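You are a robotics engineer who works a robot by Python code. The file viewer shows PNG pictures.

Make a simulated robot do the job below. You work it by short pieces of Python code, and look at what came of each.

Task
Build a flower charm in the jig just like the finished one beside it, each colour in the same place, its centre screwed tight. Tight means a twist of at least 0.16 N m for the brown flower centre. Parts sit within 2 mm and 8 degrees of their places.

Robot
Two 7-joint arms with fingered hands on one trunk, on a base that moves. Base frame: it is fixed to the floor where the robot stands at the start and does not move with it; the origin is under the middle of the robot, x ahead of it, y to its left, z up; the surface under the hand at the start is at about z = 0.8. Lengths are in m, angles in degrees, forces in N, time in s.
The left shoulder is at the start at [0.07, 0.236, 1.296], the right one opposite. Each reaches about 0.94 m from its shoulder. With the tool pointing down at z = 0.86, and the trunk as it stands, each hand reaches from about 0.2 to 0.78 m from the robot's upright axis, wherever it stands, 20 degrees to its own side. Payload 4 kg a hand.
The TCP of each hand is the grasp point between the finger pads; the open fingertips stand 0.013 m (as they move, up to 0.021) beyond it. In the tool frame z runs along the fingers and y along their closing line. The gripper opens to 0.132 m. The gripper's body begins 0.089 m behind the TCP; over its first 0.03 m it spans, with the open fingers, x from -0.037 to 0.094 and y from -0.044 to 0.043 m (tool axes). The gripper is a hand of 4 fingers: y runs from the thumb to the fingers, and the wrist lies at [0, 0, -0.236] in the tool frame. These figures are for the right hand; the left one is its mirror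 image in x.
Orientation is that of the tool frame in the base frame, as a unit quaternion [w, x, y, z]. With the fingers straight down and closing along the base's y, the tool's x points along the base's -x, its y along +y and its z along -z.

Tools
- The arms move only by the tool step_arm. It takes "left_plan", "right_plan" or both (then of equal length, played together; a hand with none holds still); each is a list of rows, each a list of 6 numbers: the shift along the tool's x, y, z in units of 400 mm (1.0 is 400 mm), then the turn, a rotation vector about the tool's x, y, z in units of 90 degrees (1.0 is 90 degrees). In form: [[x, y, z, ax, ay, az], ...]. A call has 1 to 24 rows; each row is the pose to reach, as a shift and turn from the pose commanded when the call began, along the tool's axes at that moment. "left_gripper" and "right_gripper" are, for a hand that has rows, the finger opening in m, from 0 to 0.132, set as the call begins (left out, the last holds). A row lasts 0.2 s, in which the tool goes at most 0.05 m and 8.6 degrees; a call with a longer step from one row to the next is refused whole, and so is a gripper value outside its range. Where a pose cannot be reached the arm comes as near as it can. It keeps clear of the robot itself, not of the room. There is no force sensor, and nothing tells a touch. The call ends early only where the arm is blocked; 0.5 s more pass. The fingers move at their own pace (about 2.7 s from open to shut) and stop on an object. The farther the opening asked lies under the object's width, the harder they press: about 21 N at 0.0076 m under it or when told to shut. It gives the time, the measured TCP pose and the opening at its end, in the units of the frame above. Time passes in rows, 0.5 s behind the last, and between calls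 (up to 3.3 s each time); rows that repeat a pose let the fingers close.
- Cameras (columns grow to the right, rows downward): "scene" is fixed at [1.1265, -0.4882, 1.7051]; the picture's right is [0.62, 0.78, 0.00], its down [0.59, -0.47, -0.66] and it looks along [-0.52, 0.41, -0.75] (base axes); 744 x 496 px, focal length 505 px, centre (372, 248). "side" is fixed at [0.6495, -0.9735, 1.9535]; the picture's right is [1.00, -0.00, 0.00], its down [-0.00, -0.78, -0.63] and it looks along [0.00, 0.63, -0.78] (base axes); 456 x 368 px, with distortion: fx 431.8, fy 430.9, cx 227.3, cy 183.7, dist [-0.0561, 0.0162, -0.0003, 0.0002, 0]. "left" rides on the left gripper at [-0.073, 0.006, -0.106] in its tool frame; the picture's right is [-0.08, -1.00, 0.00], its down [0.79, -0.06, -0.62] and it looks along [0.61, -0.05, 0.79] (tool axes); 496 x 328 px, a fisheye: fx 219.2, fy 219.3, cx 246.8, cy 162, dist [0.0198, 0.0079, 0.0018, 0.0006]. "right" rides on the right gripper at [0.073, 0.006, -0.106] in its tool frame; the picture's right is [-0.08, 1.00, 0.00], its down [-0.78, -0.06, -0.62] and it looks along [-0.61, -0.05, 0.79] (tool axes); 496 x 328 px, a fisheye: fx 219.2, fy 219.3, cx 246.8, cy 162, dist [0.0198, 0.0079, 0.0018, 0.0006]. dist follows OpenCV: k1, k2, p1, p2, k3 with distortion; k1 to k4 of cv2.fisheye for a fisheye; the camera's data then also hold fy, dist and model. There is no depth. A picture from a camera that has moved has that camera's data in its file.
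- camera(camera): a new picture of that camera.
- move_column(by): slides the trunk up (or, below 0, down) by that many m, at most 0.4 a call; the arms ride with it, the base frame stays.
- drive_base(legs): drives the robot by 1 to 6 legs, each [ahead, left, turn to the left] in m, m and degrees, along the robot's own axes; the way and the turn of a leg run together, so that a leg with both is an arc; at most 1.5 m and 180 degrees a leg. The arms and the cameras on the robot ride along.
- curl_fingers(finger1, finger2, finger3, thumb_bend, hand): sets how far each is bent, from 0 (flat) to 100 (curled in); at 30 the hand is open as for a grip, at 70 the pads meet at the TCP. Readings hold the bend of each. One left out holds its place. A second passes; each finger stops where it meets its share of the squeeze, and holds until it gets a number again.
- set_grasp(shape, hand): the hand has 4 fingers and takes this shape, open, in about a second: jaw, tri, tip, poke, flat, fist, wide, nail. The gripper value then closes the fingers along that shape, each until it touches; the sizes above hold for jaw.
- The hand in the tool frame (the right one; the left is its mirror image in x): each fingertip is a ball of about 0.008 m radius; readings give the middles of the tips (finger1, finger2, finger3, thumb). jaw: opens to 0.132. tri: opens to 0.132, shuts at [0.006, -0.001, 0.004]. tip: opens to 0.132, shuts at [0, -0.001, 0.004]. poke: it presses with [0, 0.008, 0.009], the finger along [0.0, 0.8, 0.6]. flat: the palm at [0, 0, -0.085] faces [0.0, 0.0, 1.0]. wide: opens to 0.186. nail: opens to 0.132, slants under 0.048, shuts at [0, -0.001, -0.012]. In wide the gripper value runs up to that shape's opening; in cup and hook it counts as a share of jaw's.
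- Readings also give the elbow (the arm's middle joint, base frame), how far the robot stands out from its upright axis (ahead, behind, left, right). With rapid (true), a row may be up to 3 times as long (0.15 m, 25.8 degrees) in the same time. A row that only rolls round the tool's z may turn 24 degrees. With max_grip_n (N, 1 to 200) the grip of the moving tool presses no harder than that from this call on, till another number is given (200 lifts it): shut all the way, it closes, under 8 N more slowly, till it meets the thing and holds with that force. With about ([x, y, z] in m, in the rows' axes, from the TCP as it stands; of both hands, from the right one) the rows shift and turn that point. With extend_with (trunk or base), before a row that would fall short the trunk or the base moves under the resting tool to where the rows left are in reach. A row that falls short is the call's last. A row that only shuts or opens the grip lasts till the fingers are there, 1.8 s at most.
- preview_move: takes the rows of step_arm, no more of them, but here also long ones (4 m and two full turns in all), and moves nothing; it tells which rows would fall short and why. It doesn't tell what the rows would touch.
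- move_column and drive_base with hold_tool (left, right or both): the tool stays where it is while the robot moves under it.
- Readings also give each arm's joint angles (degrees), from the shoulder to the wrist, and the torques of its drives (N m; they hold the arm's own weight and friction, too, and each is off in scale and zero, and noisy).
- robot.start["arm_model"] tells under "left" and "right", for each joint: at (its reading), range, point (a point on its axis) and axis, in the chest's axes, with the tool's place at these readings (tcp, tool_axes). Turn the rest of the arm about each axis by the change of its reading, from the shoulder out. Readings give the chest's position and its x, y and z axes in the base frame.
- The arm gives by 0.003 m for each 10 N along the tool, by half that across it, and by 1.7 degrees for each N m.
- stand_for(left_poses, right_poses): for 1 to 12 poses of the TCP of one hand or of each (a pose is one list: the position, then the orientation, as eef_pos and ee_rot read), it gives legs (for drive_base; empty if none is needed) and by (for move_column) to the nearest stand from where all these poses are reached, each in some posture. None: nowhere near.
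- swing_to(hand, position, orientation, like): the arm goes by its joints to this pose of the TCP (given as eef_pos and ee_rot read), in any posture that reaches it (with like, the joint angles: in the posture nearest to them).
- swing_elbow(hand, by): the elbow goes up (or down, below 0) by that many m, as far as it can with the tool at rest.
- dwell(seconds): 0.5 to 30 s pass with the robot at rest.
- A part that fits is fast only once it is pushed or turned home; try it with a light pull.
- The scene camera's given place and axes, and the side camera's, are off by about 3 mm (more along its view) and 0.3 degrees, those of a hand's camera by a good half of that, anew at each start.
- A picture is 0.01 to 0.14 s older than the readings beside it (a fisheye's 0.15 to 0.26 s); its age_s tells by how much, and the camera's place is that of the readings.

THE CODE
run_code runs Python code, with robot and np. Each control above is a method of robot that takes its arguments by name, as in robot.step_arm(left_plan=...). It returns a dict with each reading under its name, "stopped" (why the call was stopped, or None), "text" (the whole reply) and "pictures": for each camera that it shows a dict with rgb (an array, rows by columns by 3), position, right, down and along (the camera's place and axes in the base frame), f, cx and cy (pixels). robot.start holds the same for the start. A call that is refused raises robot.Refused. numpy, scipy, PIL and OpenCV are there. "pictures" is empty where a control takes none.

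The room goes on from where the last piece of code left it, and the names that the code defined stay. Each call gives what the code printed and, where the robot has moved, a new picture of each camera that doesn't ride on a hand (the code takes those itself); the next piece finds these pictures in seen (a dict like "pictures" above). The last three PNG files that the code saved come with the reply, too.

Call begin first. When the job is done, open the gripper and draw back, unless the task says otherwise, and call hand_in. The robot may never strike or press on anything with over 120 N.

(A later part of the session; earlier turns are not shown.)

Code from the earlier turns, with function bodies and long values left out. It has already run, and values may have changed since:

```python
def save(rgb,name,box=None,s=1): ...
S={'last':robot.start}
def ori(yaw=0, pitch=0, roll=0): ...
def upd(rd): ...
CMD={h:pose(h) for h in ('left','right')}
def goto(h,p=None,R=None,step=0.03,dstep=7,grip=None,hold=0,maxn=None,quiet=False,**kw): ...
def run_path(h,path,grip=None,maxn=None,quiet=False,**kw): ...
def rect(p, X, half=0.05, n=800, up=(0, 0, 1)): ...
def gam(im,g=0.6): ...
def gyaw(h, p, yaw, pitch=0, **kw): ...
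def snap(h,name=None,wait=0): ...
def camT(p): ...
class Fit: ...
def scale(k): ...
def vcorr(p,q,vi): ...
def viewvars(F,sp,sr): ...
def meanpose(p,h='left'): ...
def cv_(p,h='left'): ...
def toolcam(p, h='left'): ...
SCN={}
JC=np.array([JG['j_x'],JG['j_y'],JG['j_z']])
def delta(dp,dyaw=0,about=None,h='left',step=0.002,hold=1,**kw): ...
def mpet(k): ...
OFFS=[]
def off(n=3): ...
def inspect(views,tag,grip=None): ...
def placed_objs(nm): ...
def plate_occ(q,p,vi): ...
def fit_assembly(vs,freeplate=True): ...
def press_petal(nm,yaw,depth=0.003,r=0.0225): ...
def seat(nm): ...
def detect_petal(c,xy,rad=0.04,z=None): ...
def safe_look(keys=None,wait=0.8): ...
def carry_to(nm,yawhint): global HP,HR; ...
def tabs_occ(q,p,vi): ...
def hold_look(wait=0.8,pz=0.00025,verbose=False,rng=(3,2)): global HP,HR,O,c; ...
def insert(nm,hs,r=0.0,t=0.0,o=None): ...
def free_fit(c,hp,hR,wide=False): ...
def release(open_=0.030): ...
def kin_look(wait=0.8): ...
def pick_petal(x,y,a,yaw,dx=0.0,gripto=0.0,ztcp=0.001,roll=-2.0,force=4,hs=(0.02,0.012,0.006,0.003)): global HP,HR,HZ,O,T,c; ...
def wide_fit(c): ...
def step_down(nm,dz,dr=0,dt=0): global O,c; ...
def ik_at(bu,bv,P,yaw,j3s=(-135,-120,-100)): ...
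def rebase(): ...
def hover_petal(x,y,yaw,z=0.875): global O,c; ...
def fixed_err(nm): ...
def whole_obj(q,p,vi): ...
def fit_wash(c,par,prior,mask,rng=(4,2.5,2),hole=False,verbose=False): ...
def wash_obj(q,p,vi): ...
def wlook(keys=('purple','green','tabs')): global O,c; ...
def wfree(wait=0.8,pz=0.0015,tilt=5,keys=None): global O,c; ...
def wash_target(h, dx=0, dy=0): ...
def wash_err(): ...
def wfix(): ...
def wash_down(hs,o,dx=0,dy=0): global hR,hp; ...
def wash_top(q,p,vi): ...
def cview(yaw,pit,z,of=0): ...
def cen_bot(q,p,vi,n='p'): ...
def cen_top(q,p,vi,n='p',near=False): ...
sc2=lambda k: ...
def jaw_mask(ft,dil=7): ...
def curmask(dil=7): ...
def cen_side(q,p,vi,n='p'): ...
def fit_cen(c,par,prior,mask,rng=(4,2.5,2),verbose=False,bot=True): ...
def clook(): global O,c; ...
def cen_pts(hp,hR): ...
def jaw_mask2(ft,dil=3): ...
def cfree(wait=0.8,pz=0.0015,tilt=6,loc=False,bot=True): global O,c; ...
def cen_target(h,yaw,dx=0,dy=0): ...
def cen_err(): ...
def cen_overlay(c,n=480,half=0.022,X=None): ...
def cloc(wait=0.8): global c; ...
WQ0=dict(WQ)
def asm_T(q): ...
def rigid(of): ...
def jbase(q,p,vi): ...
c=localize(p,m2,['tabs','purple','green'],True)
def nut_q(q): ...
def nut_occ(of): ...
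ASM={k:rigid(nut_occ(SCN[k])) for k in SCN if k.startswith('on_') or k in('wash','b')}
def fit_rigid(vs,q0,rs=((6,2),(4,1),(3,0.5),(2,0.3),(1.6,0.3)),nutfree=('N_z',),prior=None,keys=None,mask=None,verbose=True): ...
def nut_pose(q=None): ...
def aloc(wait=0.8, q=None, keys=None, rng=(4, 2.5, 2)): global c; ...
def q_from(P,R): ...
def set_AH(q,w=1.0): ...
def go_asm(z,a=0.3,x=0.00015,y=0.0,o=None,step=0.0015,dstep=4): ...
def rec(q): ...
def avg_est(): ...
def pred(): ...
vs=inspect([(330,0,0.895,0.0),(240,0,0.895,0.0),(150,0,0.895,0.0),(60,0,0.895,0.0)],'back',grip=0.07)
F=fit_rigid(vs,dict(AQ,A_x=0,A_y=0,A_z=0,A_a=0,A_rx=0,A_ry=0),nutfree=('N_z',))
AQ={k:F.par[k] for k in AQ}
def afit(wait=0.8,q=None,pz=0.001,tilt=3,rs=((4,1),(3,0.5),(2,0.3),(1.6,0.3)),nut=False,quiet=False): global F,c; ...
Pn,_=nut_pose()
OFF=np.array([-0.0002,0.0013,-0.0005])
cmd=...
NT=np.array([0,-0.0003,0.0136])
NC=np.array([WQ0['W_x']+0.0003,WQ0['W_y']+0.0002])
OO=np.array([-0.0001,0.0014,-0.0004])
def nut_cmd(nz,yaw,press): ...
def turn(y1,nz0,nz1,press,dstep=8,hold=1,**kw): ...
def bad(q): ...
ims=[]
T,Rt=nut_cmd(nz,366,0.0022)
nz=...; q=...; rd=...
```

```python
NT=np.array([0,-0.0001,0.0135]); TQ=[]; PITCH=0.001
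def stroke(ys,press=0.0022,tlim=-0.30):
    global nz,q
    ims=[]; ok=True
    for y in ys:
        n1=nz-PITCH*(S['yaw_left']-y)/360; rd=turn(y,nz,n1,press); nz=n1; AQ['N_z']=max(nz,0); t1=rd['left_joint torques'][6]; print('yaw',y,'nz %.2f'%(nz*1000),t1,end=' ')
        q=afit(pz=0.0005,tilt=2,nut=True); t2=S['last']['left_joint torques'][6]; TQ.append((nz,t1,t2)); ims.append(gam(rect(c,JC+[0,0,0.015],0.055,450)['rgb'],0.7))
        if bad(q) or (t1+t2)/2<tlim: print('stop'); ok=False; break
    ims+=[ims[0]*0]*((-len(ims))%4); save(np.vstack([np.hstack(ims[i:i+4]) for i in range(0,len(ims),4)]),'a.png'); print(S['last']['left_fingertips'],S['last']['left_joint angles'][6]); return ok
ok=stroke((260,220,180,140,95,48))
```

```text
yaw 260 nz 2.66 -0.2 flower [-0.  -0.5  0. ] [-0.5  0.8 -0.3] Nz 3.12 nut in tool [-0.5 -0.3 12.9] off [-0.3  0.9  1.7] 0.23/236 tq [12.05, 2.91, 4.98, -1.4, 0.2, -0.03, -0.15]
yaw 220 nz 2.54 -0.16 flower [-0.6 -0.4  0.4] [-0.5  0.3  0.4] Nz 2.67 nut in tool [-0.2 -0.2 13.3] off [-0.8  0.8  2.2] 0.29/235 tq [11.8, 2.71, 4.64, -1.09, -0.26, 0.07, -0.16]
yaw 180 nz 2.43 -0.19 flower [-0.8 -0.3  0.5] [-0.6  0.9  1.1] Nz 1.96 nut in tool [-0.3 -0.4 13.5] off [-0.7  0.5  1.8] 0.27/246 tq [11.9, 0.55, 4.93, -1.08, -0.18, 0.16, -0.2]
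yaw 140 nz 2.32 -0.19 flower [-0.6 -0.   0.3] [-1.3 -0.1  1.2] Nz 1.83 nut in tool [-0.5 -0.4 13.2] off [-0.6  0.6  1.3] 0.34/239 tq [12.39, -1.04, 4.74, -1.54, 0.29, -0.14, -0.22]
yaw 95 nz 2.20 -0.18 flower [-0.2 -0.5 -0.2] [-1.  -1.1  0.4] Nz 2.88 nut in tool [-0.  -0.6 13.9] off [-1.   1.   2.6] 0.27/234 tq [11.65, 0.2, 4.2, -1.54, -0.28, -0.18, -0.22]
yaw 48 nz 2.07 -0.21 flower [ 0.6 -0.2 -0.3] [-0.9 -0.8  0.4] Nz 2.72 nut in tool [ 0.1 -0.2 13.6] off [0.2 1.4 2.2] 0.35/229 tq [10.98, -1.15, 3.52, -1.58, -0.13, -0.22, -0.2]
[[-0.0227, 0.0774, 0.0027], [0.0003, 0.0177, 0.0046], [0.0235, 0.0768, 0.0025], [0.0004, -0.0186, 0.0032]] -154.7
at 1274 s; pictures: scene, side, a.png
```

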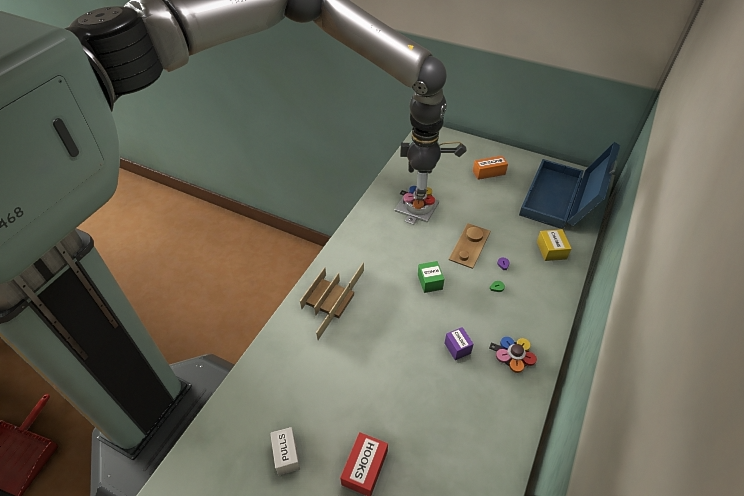

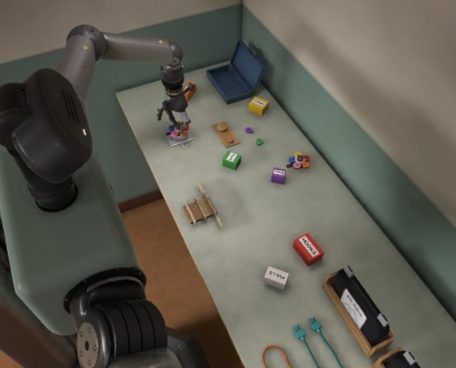

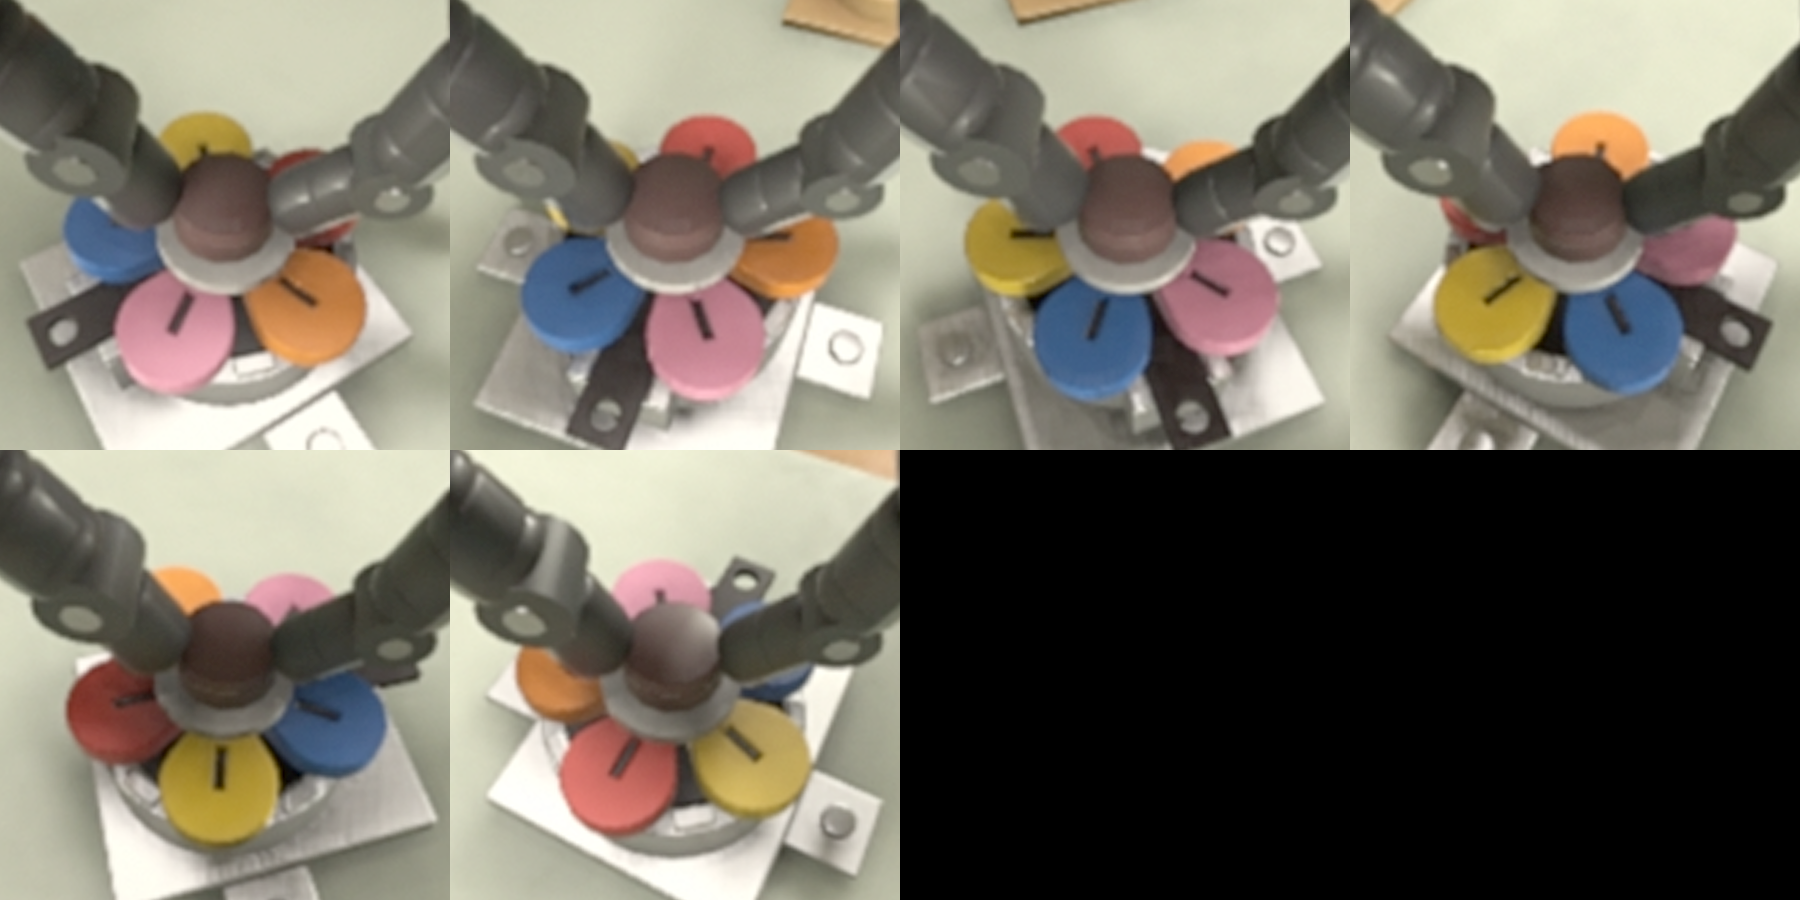

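```python
def let_go(measure=True):
    global AQ,F,vs,nz
    T,Rt=nut_cmd(nz,S['yaw_left'],0.0008); goto('left',T,Rt,step=0.001,hold=0,quiet=True)
    rd=goto('left',grip=0.040,hold=6,quiet=True); print('gap',rd['left_finger_gap'])
    delta([0,0,0.012],step=0.004,hold=0)
    vs=inspect([(60,0,0.888,0.0),(150,20,0.89,0.01),(240,20,0.89,0.01),(330,0,0.888,0.0)],'scr',grip=0.06)
    F=fit_rigid(vs,dict(AQ,N_z=max(nz,0)),nutfree=('N_z',),rs=((3,0.7),(2,0.3),(1.6,0.3)))
    AQ={k:F.par[k] for k in AQ}
    save(np.hstack([F.draw(i,JC+[0,0,0.016],0.045,480) for i in range(4)]),'b.png')
let_go()
```

```text
gap 0.0414
rms 0.35 n 1363 A_x=0.28(0.08) A_y=-0.24(0.08) A_z=-0.50(0.19) A_a=-1.05(0.05) A_rx=0.04(0.08) A_ry=0.05(0.08) N_z=2.02(0.06)
at 1293 s; pictures: scene, side, b.png
```

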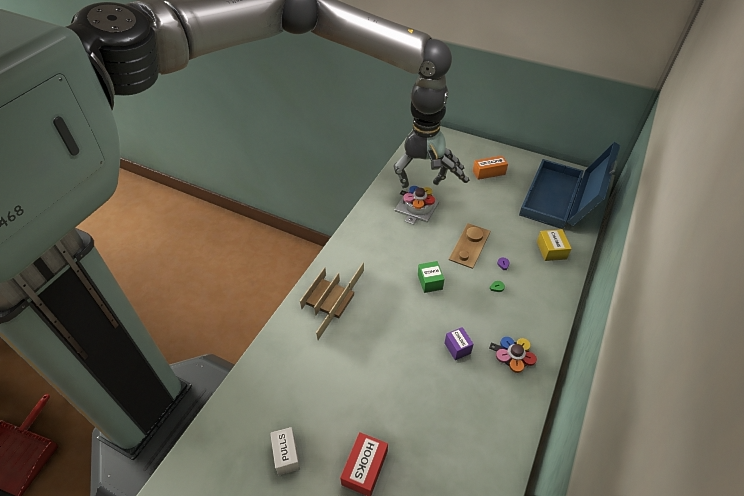

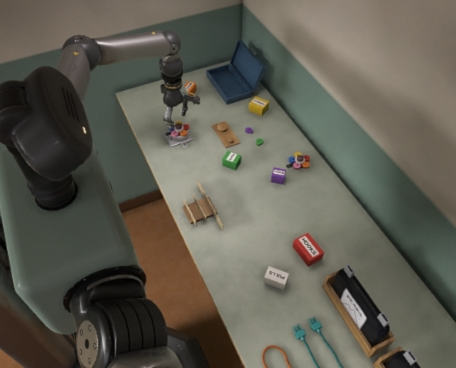

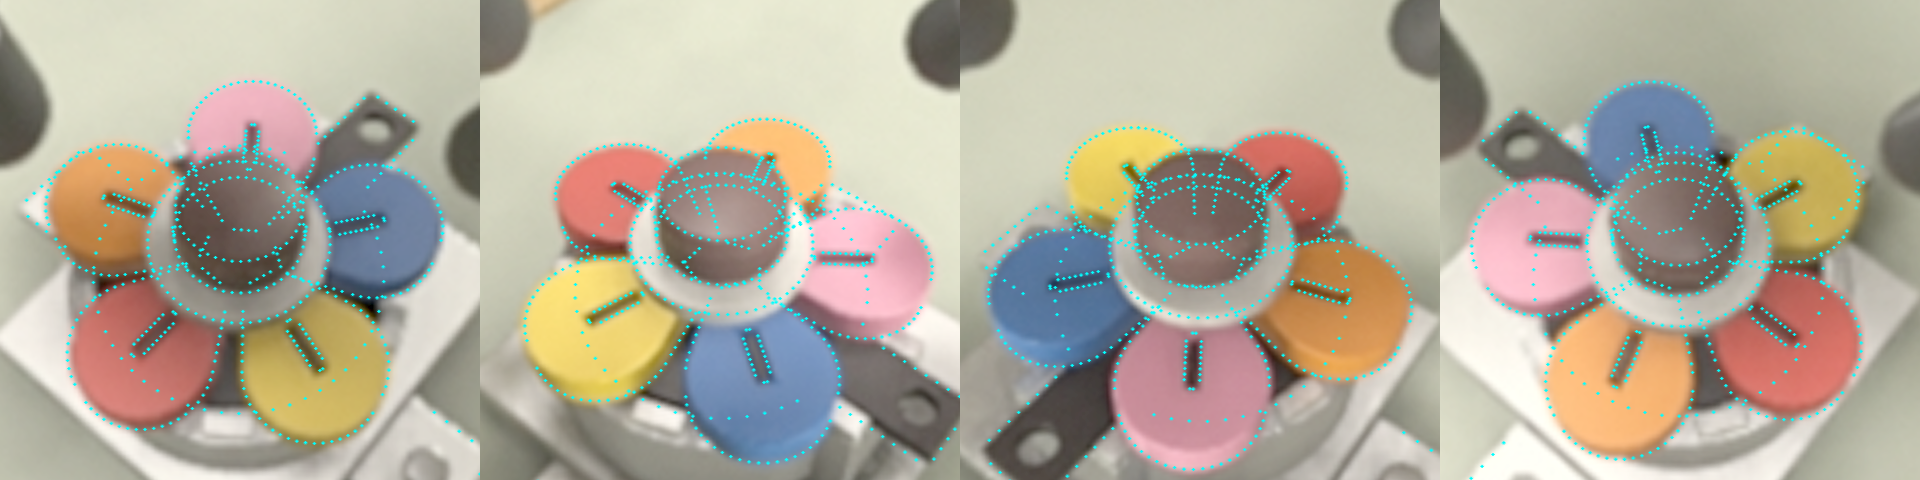

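```python
def regrip(yaw=366,force=12,press=0.002):
    global q
    AQ.update(A_z=0.0,A_rx=0,A_ry=0,N_z=max(nz,0))
    gyaw('left',(JC[0],JC[1],0.885),yaw,dstep=8,quiet=True,grip=0.036); Rt=ori(yaw); Pn,_=nut_pose(); OFFS.clear()
    goto('left',Pn-Rt.apply(NT+[0,0,0.005])-OO,Rt,step=0.005,hold=1,quiet=True); hp=aloc()
    cmd=Pn-Rt.apply(NT)-0.5*(OO+off(1))
    for i in range(8):
        goto('left',cmd,Rt,step=0.002,hold=1,quiet=True); hp=aloc(); e=hp-NT
        if abs(e[0])<0.0003 and abs(e[1])<0.0005 and abs(e[2])<0.0005: break
        cmd=cmd+Rt.apply(e)*0.6+np.random.randn(3)*0.0001
    goto('left',grip=0.0,maxn=6,hold=8,quiet=True)
    T,Rt=nut_cmd(nz,yaw,0.001); goto('left',T,Rt,step=0.001,hold=1,quiet=True)
    rd=goto('left',grip=0.0,maxn=force,hold=4,quiet=True); print(rd['left_finger_gap'],rd['left_fingertips'])
    T,Rt=nut_cmd(nz,yaw,press); goto('left',T,Rt,step=0.001,hold=1,quiet=True); q=afit(pz=0.0005,tilt=2); return not bad(q)
nz=0.00205; NC=np.array([WQ0['W_x']+0.0002,WQ0['W_y']+0.0])
ok=regrip()
if ok: ok=stroke((325,280,235,190,145,95,48),press=0.002)
if ok: let_go()
```

```text
nut in tool [-0.94 -0.37 18.09] off [-1.1  1.6 -0.8] L 0.47/304 tq [13.6, 8.63, 6.33, -0.47, -0.05, -0.08, -0.17]
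nut in tool [-0.16  0.1  14.01] off [-0.8  1.3 -0.1] L 0.46/283 tq [13.89, 8.43, 6.49, -0.49, -0.02, -0.07, -0.18]
nut in tool [-0.2   0.05 14.04] off [-0.9  1.3  0.3] L 0.44/282 tq [13.1, 8.44, 6.48, -0.35, -0.04, -0.03, -0.18]
nut in tool [ 0.04  0.14 13.19] off [-0.8  1.3  0. ] L 0.46/274 tq [13.58, 8.75, 6.43, -0.32, -0.01, -0.07, -0.2]
0.0185 [[-0.0237, 0.0865, 0.0006], [-0.0003, 0.0168, 0.0052], [0.0224, 0.0781, 0.0029], [-0.0001, -0.0186, 0.0036]]
flower [1.1 0.  0.4] [ 0.1 -0.6 -0.6] Nz 2.05 nut in tool [-0.3 -0.  12.4] off [0.3 1.5 0.8] 0.40/229 tq [12.94, 7.56, 5.86, -0.05, 0.06, 0.15, -0.14]
yaw 325 nz 1.94 -0.19 flower [ 0.3 -0.5  0.2] [-0.6 -0.6 -1.1] Nz 0.92 nut in tool [-0.1 -0.3 12.6] off [-0.4  1.3 -0.2] 0.35/213 tq [12.34, 6.78, 5.32, 0.24, -0.32, 0.31, -0.2]
yaw 280 nz 1.81 -0.21 flower [ 0.1 -0.7  0.1] [-1.2  0.6 -0.6] Nz 1.99 nut in tool [-0.4 -0.5 12.4] off [-0.2  1.   0.7] 0.31/234 tq [12.83, 4.72, 5.68, -0.23, 0.07, 0.24, -0.18]
yaw 235 nz 1.69 -0.2 flower [-0.3 -0.2 -0.1] [-0.7  1.   0.1] Nz 2.09 nut in tool [-0.2 -0.1 12.7] off [-0.5  1.1  1.1] 0.25/252 tq [12.03, 5.56, 5.0, -1.5, -0.3, -0.33, -0.12]
yaw 190 nz 1.56 -0.2 flower [-1.2 -0.4  0.5] [-0.4  0.5  0.9] Nz 1.45 nut in tool [-0.4 -0.3 12.7] off [-1.   0.8  1.2] 0.24/238 tq [12.81, 1.87, 5.15, -1.14, -0.2, 0.18, -0.19]
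yaw 145 nz 1.44 -0.12 flower [0.1 0.1 0. ] [-0.8 -0.6  0.7] Nz 1.46 nut in tool [-0.4 -0.4 12.9] off [-0.1  1.2  1. ] 0.27/229 tq [12.19, 1.31, 4.69, -1.93, -0.04, -0.29, -0.13]
yaw 95 nz 1.30 -0.2 flower [ 0.2 -0.5 -0.3] [-0.9 -1.  -0.2] Nz 1.70 nut in tool [-0.1 -0.4 13.3] off [-0.4  1.   1.5] 0.35/236 tq [12.46, -0.86, 5.28, -1.4, 0.0, 0.04, -0.19]
yaw 48 nz 1.17 -0.15 flower [ 0.8  0.  -0.2] [-1.1 -0.4 -0.1] Nz 1.33 nut in tool [-0.4 -0.3 12.9] off [-0.   1.5  0.9] 0.39/223 tq [12.87, -0.44, 4.61, -1.83, -0.11, -0.28, -0.18]
[[-0.0237, 0.0865, 0.0006], [0.0004, 0.0151, 0.0057], [0.0224, 0.0781, 0.0029], [-0.0001, -0.0186, 0.0036]] -155.8
gap 0.0402
rms 0.32 n 1383 A_x=-0.23(0.09) A_y=-0.34(0.08) A_z=-0.39(0.20) A_a=-0.56(0.05) A_rx=0.11(0.08) A_ry=0.16(0.08) N_z=1.16(0.06)
at 1343 s; pictures: scene, side, a.png, b.png
```

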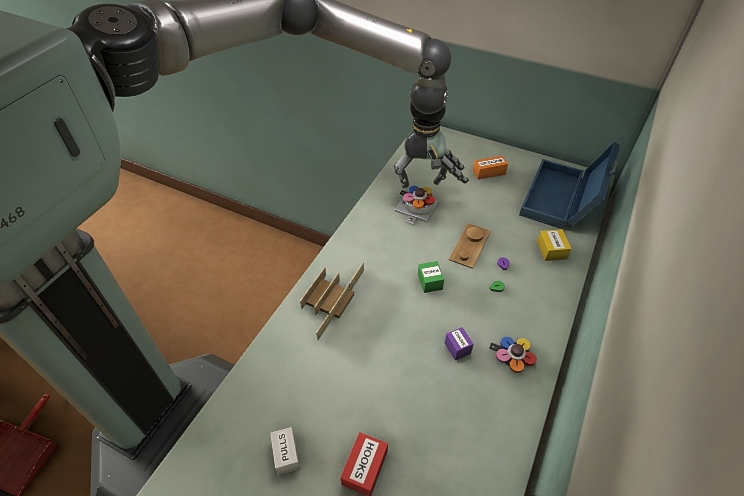

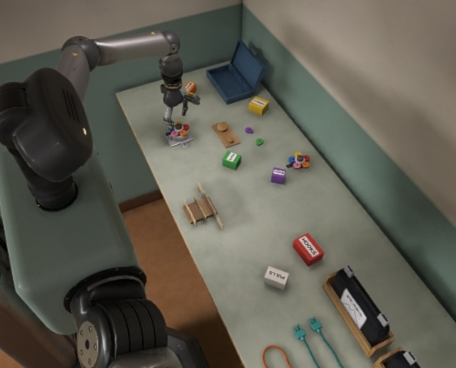

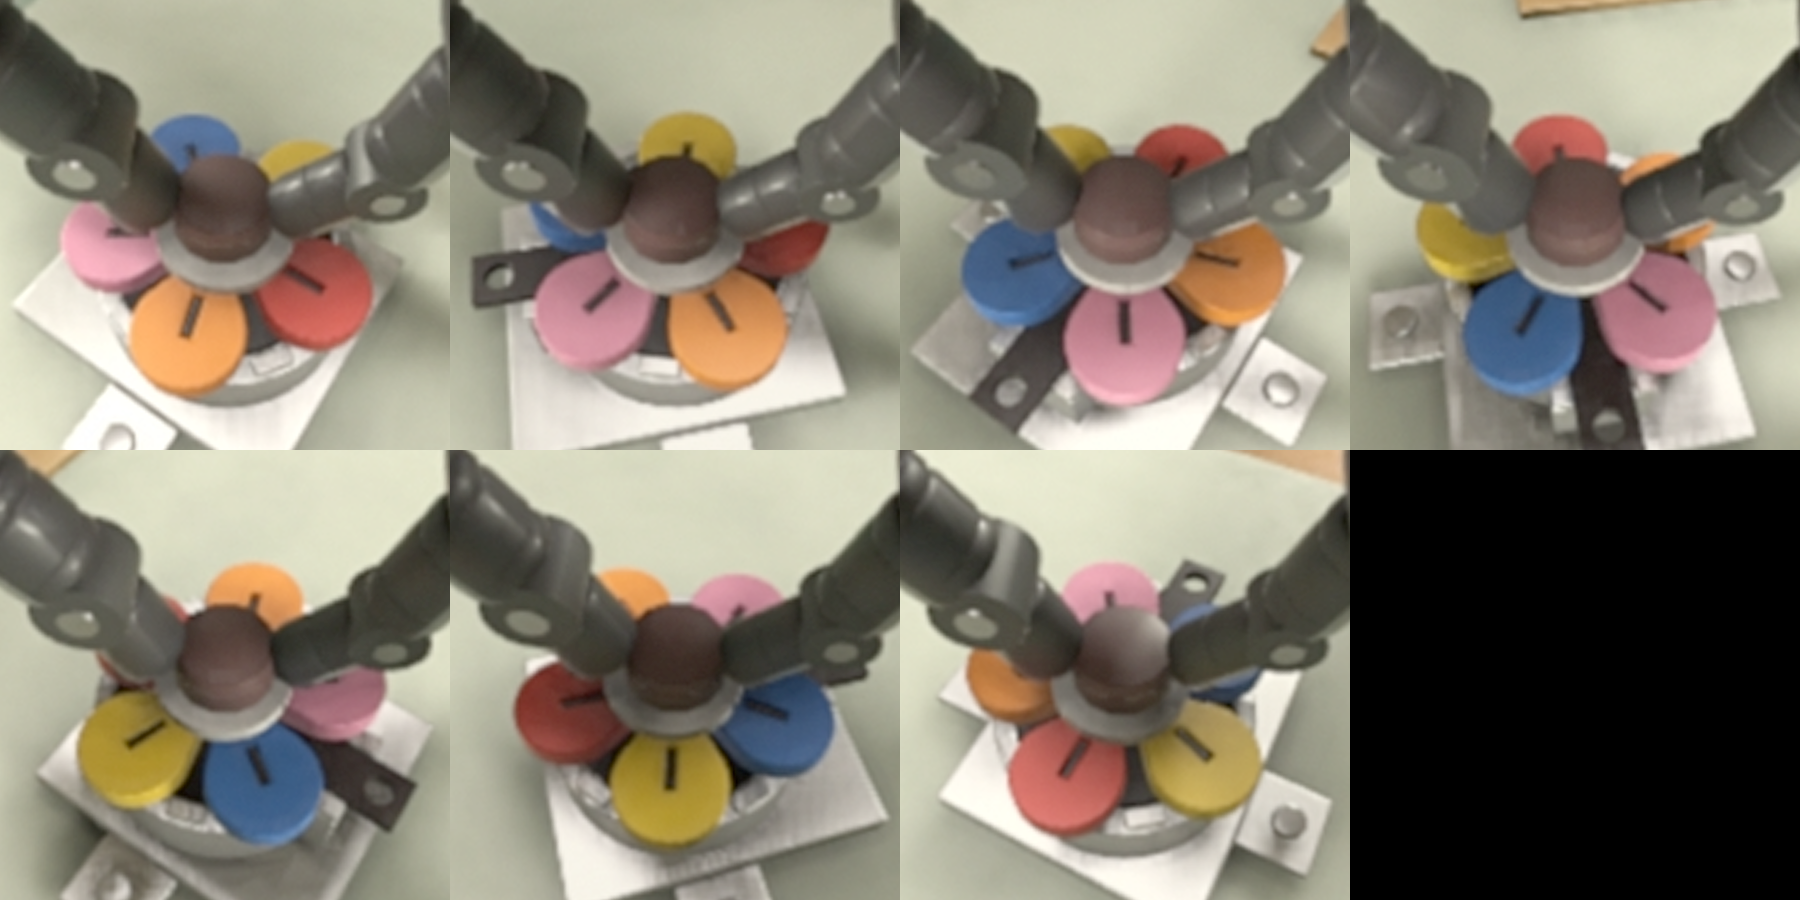

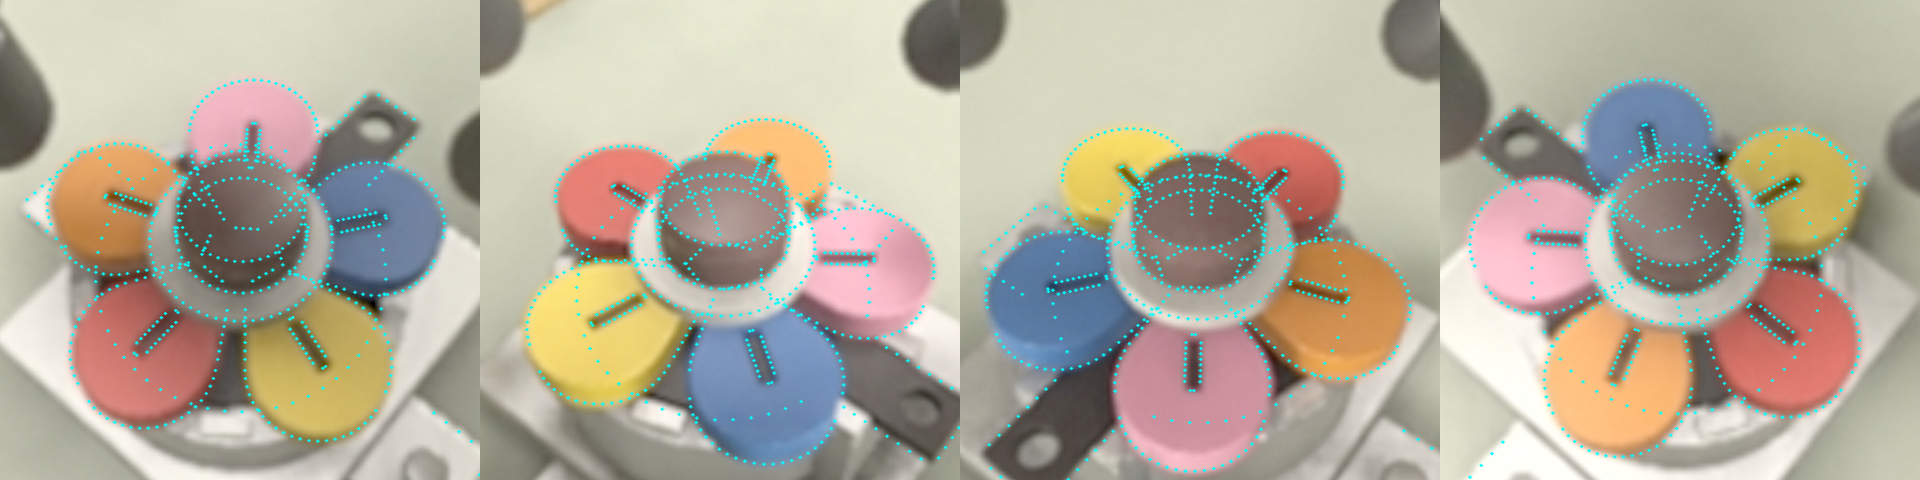

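```python
nz=0.00116; NT=np.array([-0.0001,-0.0002,0.0145])
ok=regrip(force=14,press=0.0025)
if ok: ok=stroke((330,295,265,235,205,180,155,130,110,90,70,48),press=0.0025,tlim=-0.26)
```

```text
nut in tool [-0.8   0.09 19.82] off [-0.8  1.1 -0.1] L 0.43/312 tq [13.74, 9.26, 6.48, -0.28, -0.03, -0.08, -0.18]
nut in tool [-0.64 -0.47 14.07] off [-1.   1.5 -0.7] L 0.44/280 tq [13.75, 8.17, 6.31, 0.11, -0.08, -0.05, -0.12]
nut in tool [-0.35 -0.34 15.27] off [-0.9  1.5  0.2] L 0.46/289 tq [13.19, 9.5, 6.26, -0.26, -0.02, -0.08, -0.19]
nut in tool [-0.21 -0.27 14.29] off [-1.   1.6 -0.4] L 0.43/275 tq [13.69, 9.28, 6.07, 0.06, -0.03, -0.05, -0.17]
0.0218 [[-0.0231, 0.0778, 0.0041], [-0.0005, 0.0161, 0.0039], [0.0227, 0.0777, 0.003], [0.0003, -0.019, 0.0031]]
flower [ 0.2 -0.  -0. ] [-0.1 -0.7 -0.6] Nz 1.16 nut in tool [-0.  -0.3 13.8] off [-0.4  1.7  1.3] 0.33/236 tq [11.96, 7.22, 5.42, 0.36, 0.01, 0.26, -0.16]
yaw 330 nz 1.06 -0.18 flower [-0.  -0.2 -0. ] [-0.3 -0.5 -0.9] Nz 0.39 nut in tool [-0.1 -0.6 14. ] off [-0.4  1.6  0.9] 0.26/216 tq [12.06, 7.34, 4.96, -0.03, -0.1, 0.26, -0.2]
yaw 295 nz 0.96 -0.18 flower [-0.3 -0.7  0. ] [-0.6  1.1  0. ] Nz 1.37 nut in tool [-0.4 -0.6 13.5] off [-0.6  0.9  1.5] 0.36/239 tq [10.95, 7.71, 4.56, -0.45, -0.63, 0.19, -0.18]
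yaw 265 nz 0.88 -0.19 flower [-0.6 -0.5 -0.1] [-0.6  1.2  0.3] Nz 1.62 nut in tool [-0.3 -0.5 13.6] off [-0.7  0.8  1.8] 0.25/235 tq [11.2, 6.63, 4.67, -0.12, -0.35, 0.1, -0.11]
yaw 235 nz 0.80 -0.21 flower [-0.6 -0.4  0.1] [-0.7  1.1  0.3] Nz 1.47 nut in tool [-0.2 -0.4 13.8] off [-0.7  0.7  2.1] 0.29/258 tq [11.34, 5.33, 4.67, -0.22, -0.18, 0.22, -0.18]
yaw 205 nz 0.71 -0.18 flower [-1.2 -0.6  0.7] [-0.5 -0.   0.5] Nz 0.80 nut in tool [-0.6 -0.4 13.4] off [-0.9  0.8  1.8] 0.27/245 tq [11.39, 5.33, 4.53, -0.91, -0.31, 0.04, -0.18]
yaw 180 nz 0.64 -0.21 flower [-1.2 -0.5  0.7] [-0.4  0.5  0.9] Nz 0.47 nut in tool [-0.9 -0.6 13.4] off [-0.7  0.4  1.5] 0.22/250 tq [10.57, 4.63, 4.31, -0.43, -0.13, 0.13, -0.24]
yaw 155 nz 0.57 -0.22 flower [-1.  -0.3  0.4] [-0.7 -0.1  0.9] Nz 0.46 nut in tool [-0.7 -0.7 14. ] off [-0.8  0.5  1.9] 0.30/256 tq [11.45, 3.69, 4.67, -0.83, -0.16, 0.01, -0.17]
yaw 130 nz 0.50 -0.23 flower [-0.9 -0.2  0.2] [-0.7 -0.6  0.9] Nz 0.61 nut in tool [-0.5 -0.5 13.7] off [-1.1  0.9  1.6] 0.32/235 tq [11.59, 2.89, 4.67, -1.18, 0.35, -0.34, -0.18]
yaw 110 nz 0.45 -0.16 flower [-0.9 -0.5 -0. ] [-0.6 -0.6  0.3] Nz 0.71 nut in tool [-0.4 -0.6 14. ] off [-1.5  0.6  1.9] 0.32/235 tq [10.92, 1.81, 4.31, -0.81, 0.05, 0.14, -0.15]
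yaw 90 nz 0.39 -0.2 flower [ 0.2 -0.4 -0.1] [-0.7 -1.   0. ] Nz 0.91 nut in tool [-0.3 -0.5 14. ] off [-0.5  1.1  2.1] 0.25/227 tq [11.38, 0.79, 4.7, -0.78, 0.16, 0.28, -0.14]
yaw 70 nz 0.34 -0.15 flower [ 0.1 -0.4  0.1] [-0.4 -1.  -0.6] Nz 0.68 nut in tool [-0.3 -0.3 13.9] off [-0.7  1.1  1.9] 0.28/210 tq [11.86, 0.23, 4.28, -0.78, 0.19, 0.28, -0.2]
yaw 48 nz 0.28 -0.22 flower [ 0.3 -0.2  0.1] [-0.9 -0.4  0. ] Nz 0.44 nut in tool [-0.1 -0.3 13.8] off [-0.2  1.4  1.7] 0.38/227 tq [11.84, -0.89, 4.89, -0.82, 0.43, 0.23, -0.22]
[[-0.0231, 0.0778, 0.0041], [0.0, 0.0163, 0.0034], [0.0226, 0.0767, 0.0026], [0.0003, -0.0175, 0.0017]] -156.8
at 1380 s; pictures: scene, side, a.png
```

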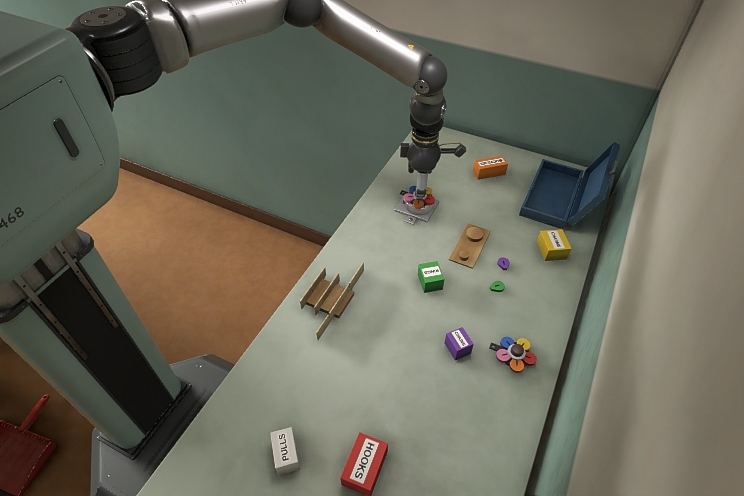

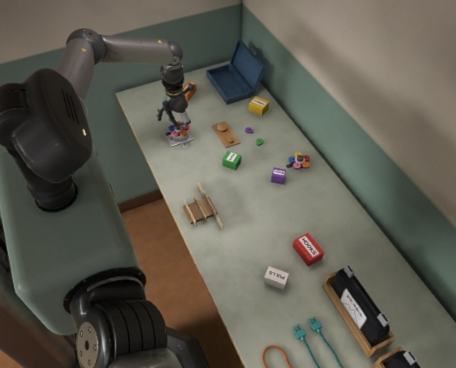

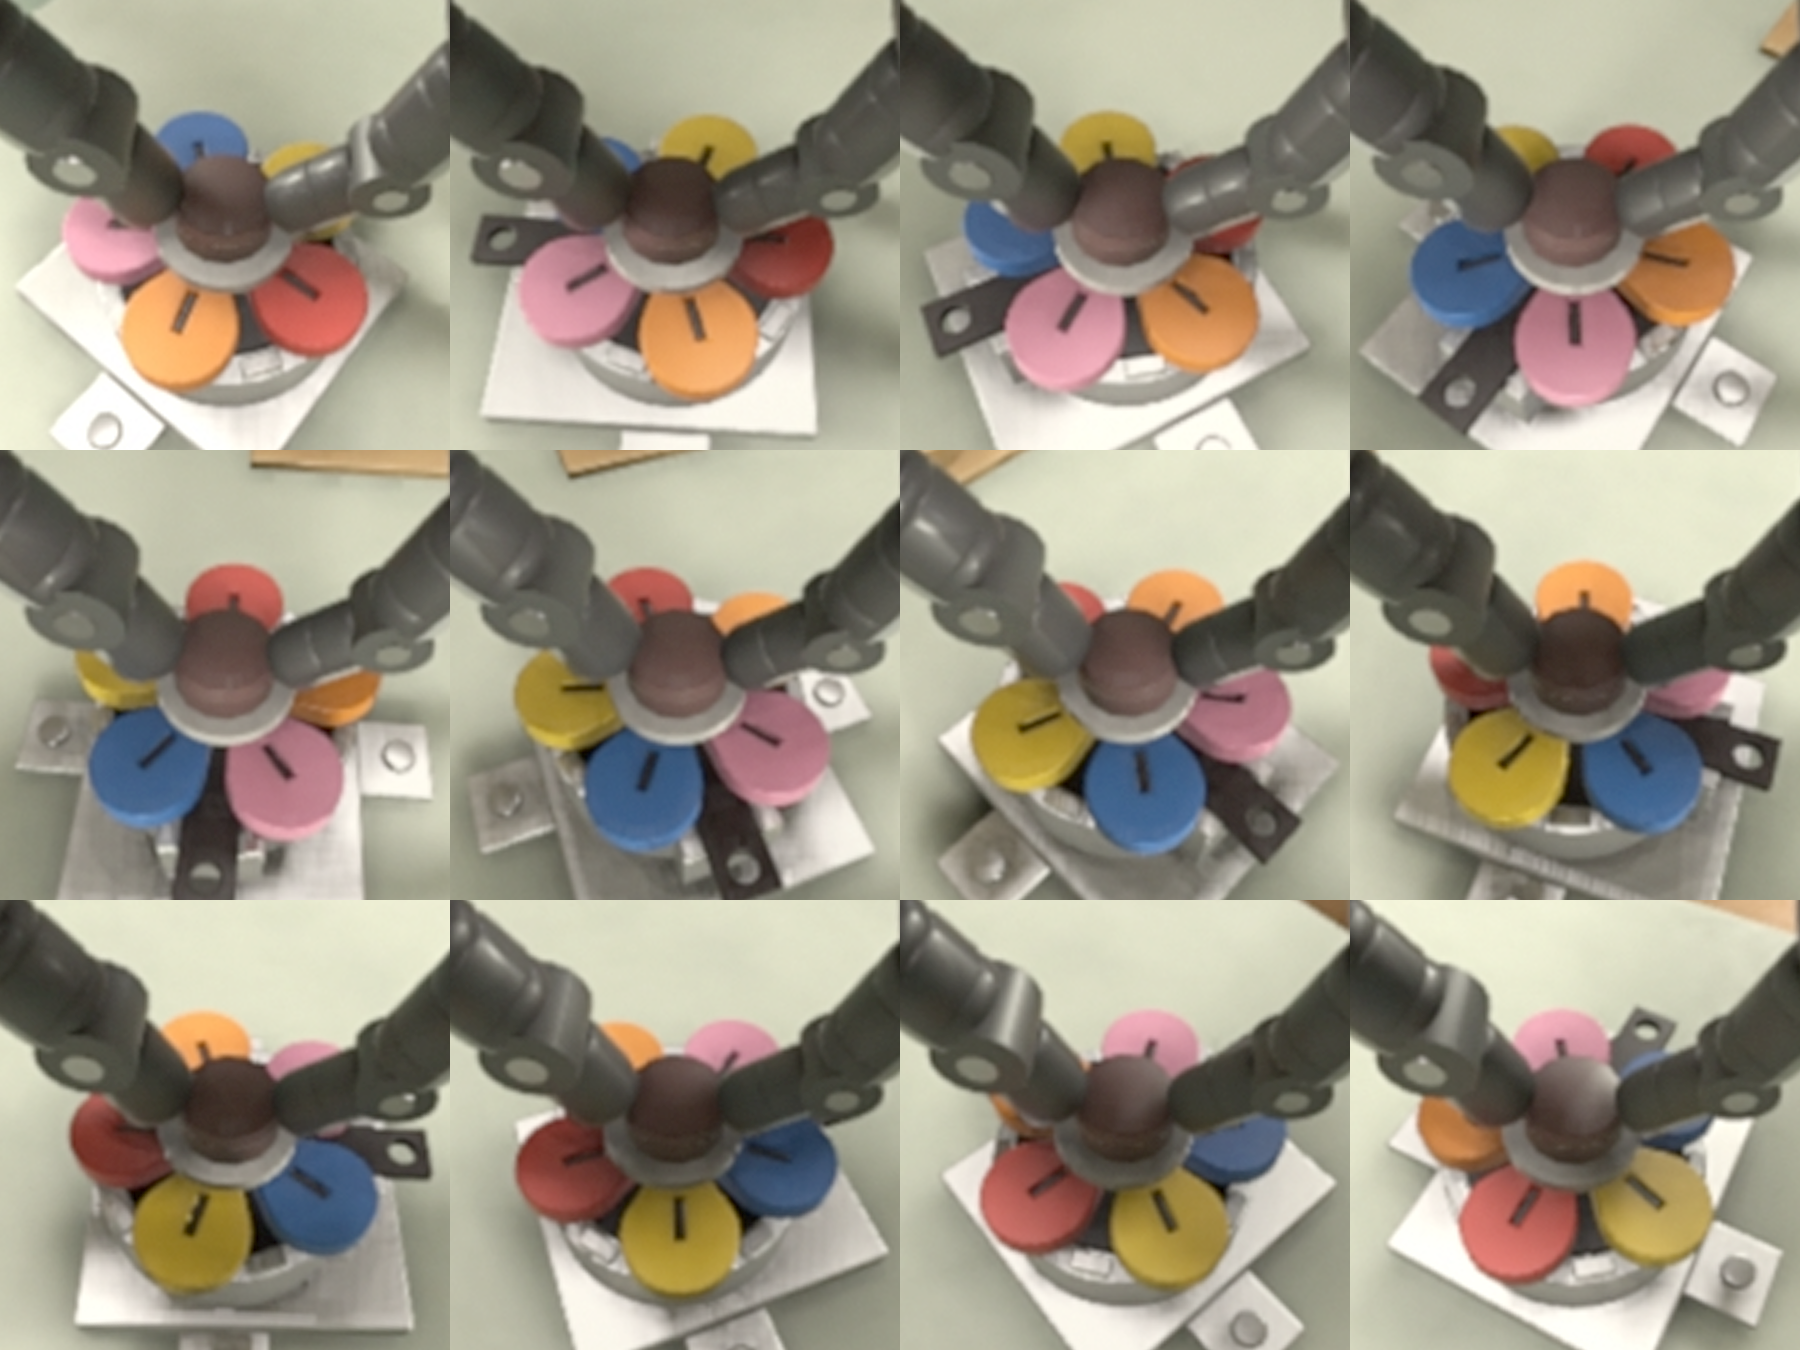

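```python
let_go()
base=np.array([[a,b] for _,a,b in TQ]).ravel(); print('free-running J7 torque: mean %.3f sd %.3f n %d'%(base.mean(),base.std(),len(base)))
z=[upd(robot.dwell(seconds=0.5))['left_joint torques'][6] for i in range(10)]; print('idle',z,np.mean(z))
```

```text
gap 0.041
rms 0.33 n 1403 A_x=0.07(0.09) A_y=-0.34(0.08) A_z=-0.24(0.20) A_a=-0.69(0.05) A_rx=0.10(0.08) A_ry=0.07(0.08) N_z=0.29(0.06)
free-running J7 torque: mean -0.184 sd 0.029 n 50
idle [-0.12, -0.14, -0.19, -0.15, -0.16, -0.19, -0.16, -0.22, -0.19, -0.2] -0.172
at 1405 s; pictures: scene, side, b.png
```

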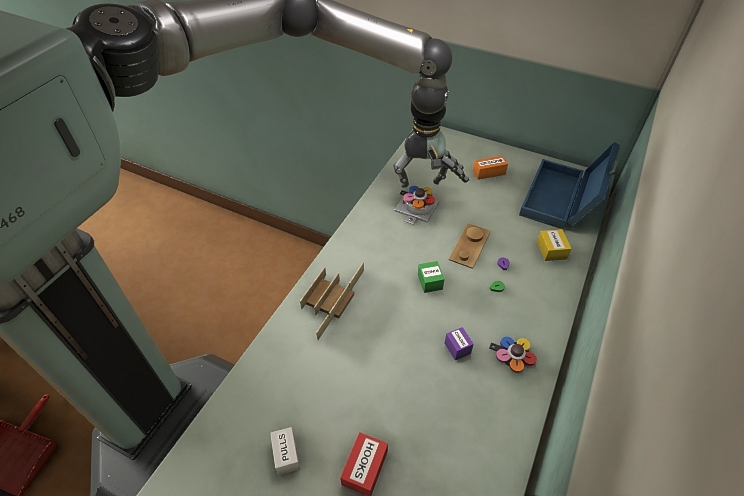

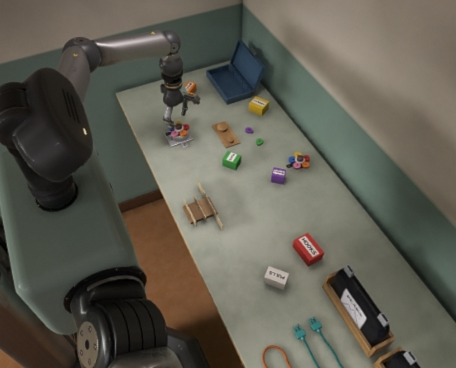

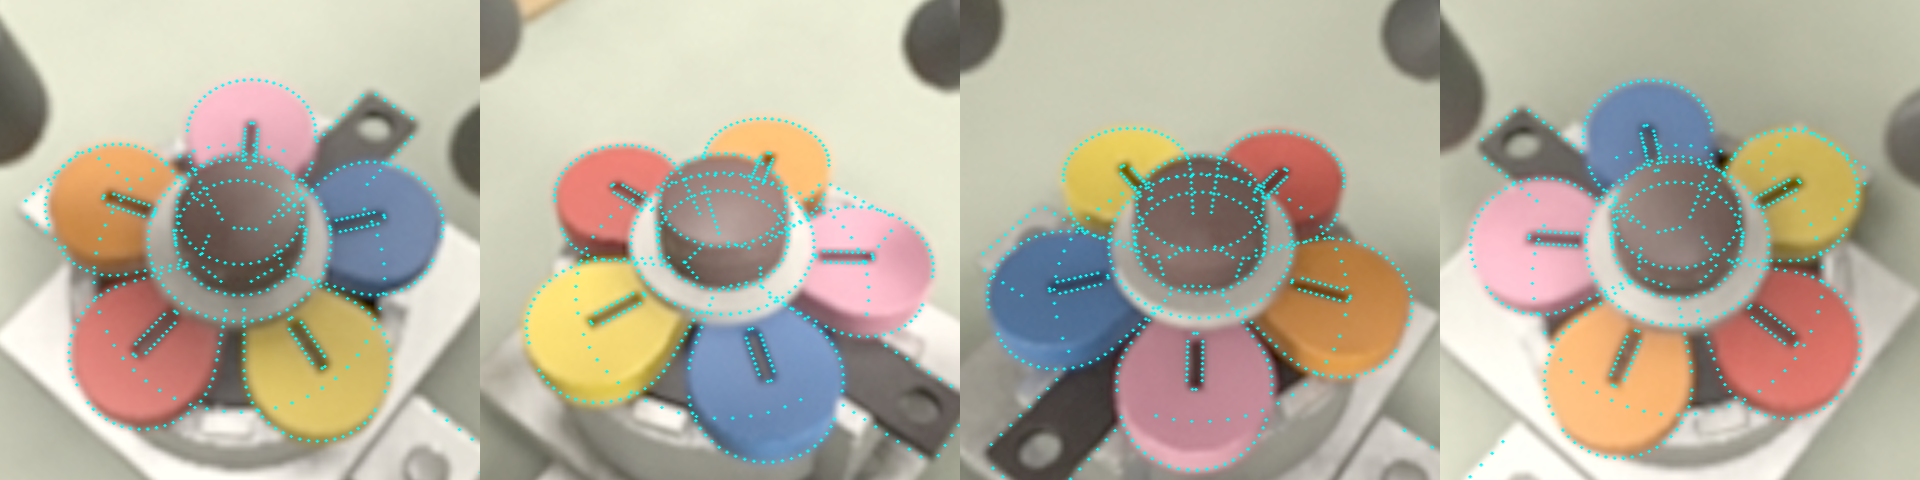

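```python
nz=0.00029; NC=np.array([WQ0['W_x']+0.0000,WQ0['W_y']-0.0002]); NT=np.array([-0.0002,-0.0003,0.0148]); T0=-0.175; PRESS=0.0034
def twist(n=3,first=None):
    z=([first] if first is not None else [])+[upd(robot.dwell(seconds=0.5))['left_joint torques'][6] for i in range(n)]; return T0-np.mean(z)
def tstep(d,n=2):
    global nz,q
    n1=nz-PITCH*d/360; rd=turn(S['yaw_left']-d,nz,n1,PRESS,dstep=5); nz=n1; AQ['N_z']=max(nz,0)
    tw=twist(n,rd['left_joint torques'][6]); print('yaw %.0f nz %.2f twist %.3f'%(S['yaw_left'],nz*1000,tw),end=' | '); q=afit(wait=0,pz=0.0005,tilt=2); return tw
ok=regrip(force=20,press=PRESS); LOG=[]
while ok and S['yaw_left']>200:
    tw=tstep(10); LOG.append((S['yaw_left'],tw))
    if bad(q) or tw>0.055: break
print(S['last']['left_fingertips'])
save(np.hstack([F.draw(0,JC+[0,0,0.015],0.055,700),gam(rect(c,JC+[0,0,0.015],0.055,700)['rgb'],0.7)]),'a.png')
```

```text
nut in tool [-0.96 -0.21 19.39] off [-0.9  1.1 -0.8] L 0.45/294 tq [12.82, 10.03, 6.59, -0.37, -0.02, -0.05, -0.15]
nut in tool [ 0.19 -0.79 14.7 ] off [-0.2  1.7 -0.7] L 0.38/263 tq [13.54, 10.1, 5.83, 0.28, -0.01, -0.04, -0.19]
nut in tool [-0.41  0.02 14.79] off [-0.5  1.1 -0.5] L 0.46/267 tq [13.51, 9.75, 6.32, -0.04, -0.03, -0.09, -0.14]
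0.0195 [[-0.0226, 0.0854, 0.0009], [0.0, 0.016, 0.0049], [0.023, 0.0782, 0.004], [0.0007, -0.0186, 0.0029]]
flower [0.6 0.1 0.1] [-0.5 -1.  -0.7] Nz 0.29 nut in tool [-0.9 -0.1 14.1] off [-0.5  1.6  2.4] 0.31/238 tq [11.33, 8.3, 5.26, -0.09, 0.07, 0.05, -0.18]
yaw 356 nz 0.26 twist 0.018 | flower [0.6 0.2 0. ] [-0.6 -0.6 -0.6] Nz 0.26 nut in tool [-0.6 -0.3 14.4] off [-0.1  1.9  2.6] 0.33/235 tq [10.55, 9.45, 4.33, -0.35, -0.14, -0.32, -0.18]
yaw 346 nz 0.23 twist -0.008 | flower [ 0.6  0.1 -0.1] [-0.8 -0.1 -0.7] Nz 0.23 nut in tool [-0.5 -0.4 14.5] off [-0.1  1.9  2.7] 0.26/216 tq [10.86, 8.92, 4.62, -0.52, -0.03, -0.23, -0.2]
yaw 336 nz 0.21 twist 0.018 | flower [0.6 0.1 0. ] [-0.8  0.1 -0.9] Nz 0.21 nut in tool [-0.8 -0.4 14.3] off [-0.3  2.1  2.5] 0.30/218 tq [11.19, 9.21, 4.5, -0.79, -0.05, -0.26, -0.17]
yaw 326 nz 0.18 twist 0.048 | flower [ 0.4 -0.2  0.2] [-0.5 -0.3 -0.8] Nz 0.18 nut in tool [-0.8 -0.6 14. ] off [-0.3  2.   2.3] 0.38/228 tq [11.13, 8.63, 4.8, -0.24, 0.1, -0.16, -0.23]
yaw 316 nz 0.15 twist 0.005 | flower [ 0.5 -0.5  0.2] [-0.7  0.1 -0.7] Nz 0.15 nut in tool [-0.9 -0.5 13.9] off [-0.3  1.7  2.3] 0.41/237 tq [10.74, 7.75, 4.75, 0.08, -0.08, 0.05, -0.17]
yaw 306 nz 0.12 twist -0.012 | flower [ 0.2 -0.7  0. ] [-1.   0.5 -0.4] Nz 0.12 nut in tool [-0.8 -0.4 14.2] off [-0.5  1.3  2.4] 0.39/248 tq [9.96, 7.8, 4.08, 0.34, -0.49, 0.25, -0.16]
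yaw 296 nz 0.10 twist 0.028 | flower [ 0.4 -0.5 -0.1] [-1.2  0.8 -0.4] Nz 0.10 nut in tool [-0.9 -0.3 14.3] off [-0.2  1.6  2.5] 0.36/244 tq [11.2, 7.32, 5.07, 0.39, -0.09, 0.22, -0.2]
yaw 286 nz 0.07 twist 0.032 | flower [ 0.1 -0.5  0.1] [-1.2  1.  -0.4] Nz 0.07 nut in tool [-0.9 -0.3 14.6] off [-0.4  1.5  2.9] 0.35/240 tq [10.8, 6.86, 4.5, 0.05, -0.19, 0.23, -0.16]
yaw 276 nz 0.04 twist 0.022 | flower [ 0.  -0.5  0.1] [-1.1  1.1 -0.3] Nz 0.04 nut in tool [-0.9 -0.2 14.9] off [-0.5  1.4  3.3] 0.28/237 tq [10.14, 7.0, 4.37, -0.22, -0.37, 0.33, -0.19]
yaw 266 nz 0.01 twist 0.018 | flower [-0.1 -0.6  0.1] [-1.1  1.1  0.1] Nz 0.01 nut in tool [-1.   0.  15.2] off [-0.5  1.4  3.5] 0.35/240 tq [10.46, 6.39, 3.98, 0.05, -0.36, 0.37, -0.19]
yaw 256 nz -0.02 twist 0.048 | flower [-0.1 -0.5  0. ] [-1.1  1.1  0.4] Nz 0.00 nut in tool [-0.8  0.2 15.3] off [-0.6  1.4  3.6] 0.31/243 tq [9.83, 5.77, 3.79, 0.32, -0.53, 0.41, -0.19]
yaw 246 nz -0.04 twist 0.038 | flower [-0.1 -0.6  0.1] [-1.1  0.9  0.8] Nz 0.00 nut in tool [-0.8  0.3 15.5] off [-0.5  1.5  3.8] 0.31/249 tq [10.14, 6.14, 3.87, 0.02, -0.56, 0.43, -0.22]
yaw 236 nz -0.07 twist 0.055 | flower [-0.1 -0.6  0.1] [-1.   1.   0.9] Nz 0.00 nut in tool [-0.7  0.2 15.5] off [-0.2  1.6  3.9] 0.34/254 tq [10.33, 5.86, 4.39, 0.27, -0.59, 0.45, -0.2]
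yaw 226 nz -0.10 twist 0.085 | flower [-0.2 -0.7  0.2] [-1.3  0.5  0.5] Nz 0.00 nut in tool [-0.8  0.2 15.1] off [-0.2  1.5  3.7] 0.29/247 tq [9.74, 5.06, 3.88, 0.1, -0.35, 0.41, -0.28]
[[-0.0228, 0.0864, -0.0002], [-0.0002, 0.0164, 0.0049], [0.023, 0.0782, 0.004], [0.0, -0.0166, 0.0014]]
at 1442 s; pictures: scene, side, a.png
```

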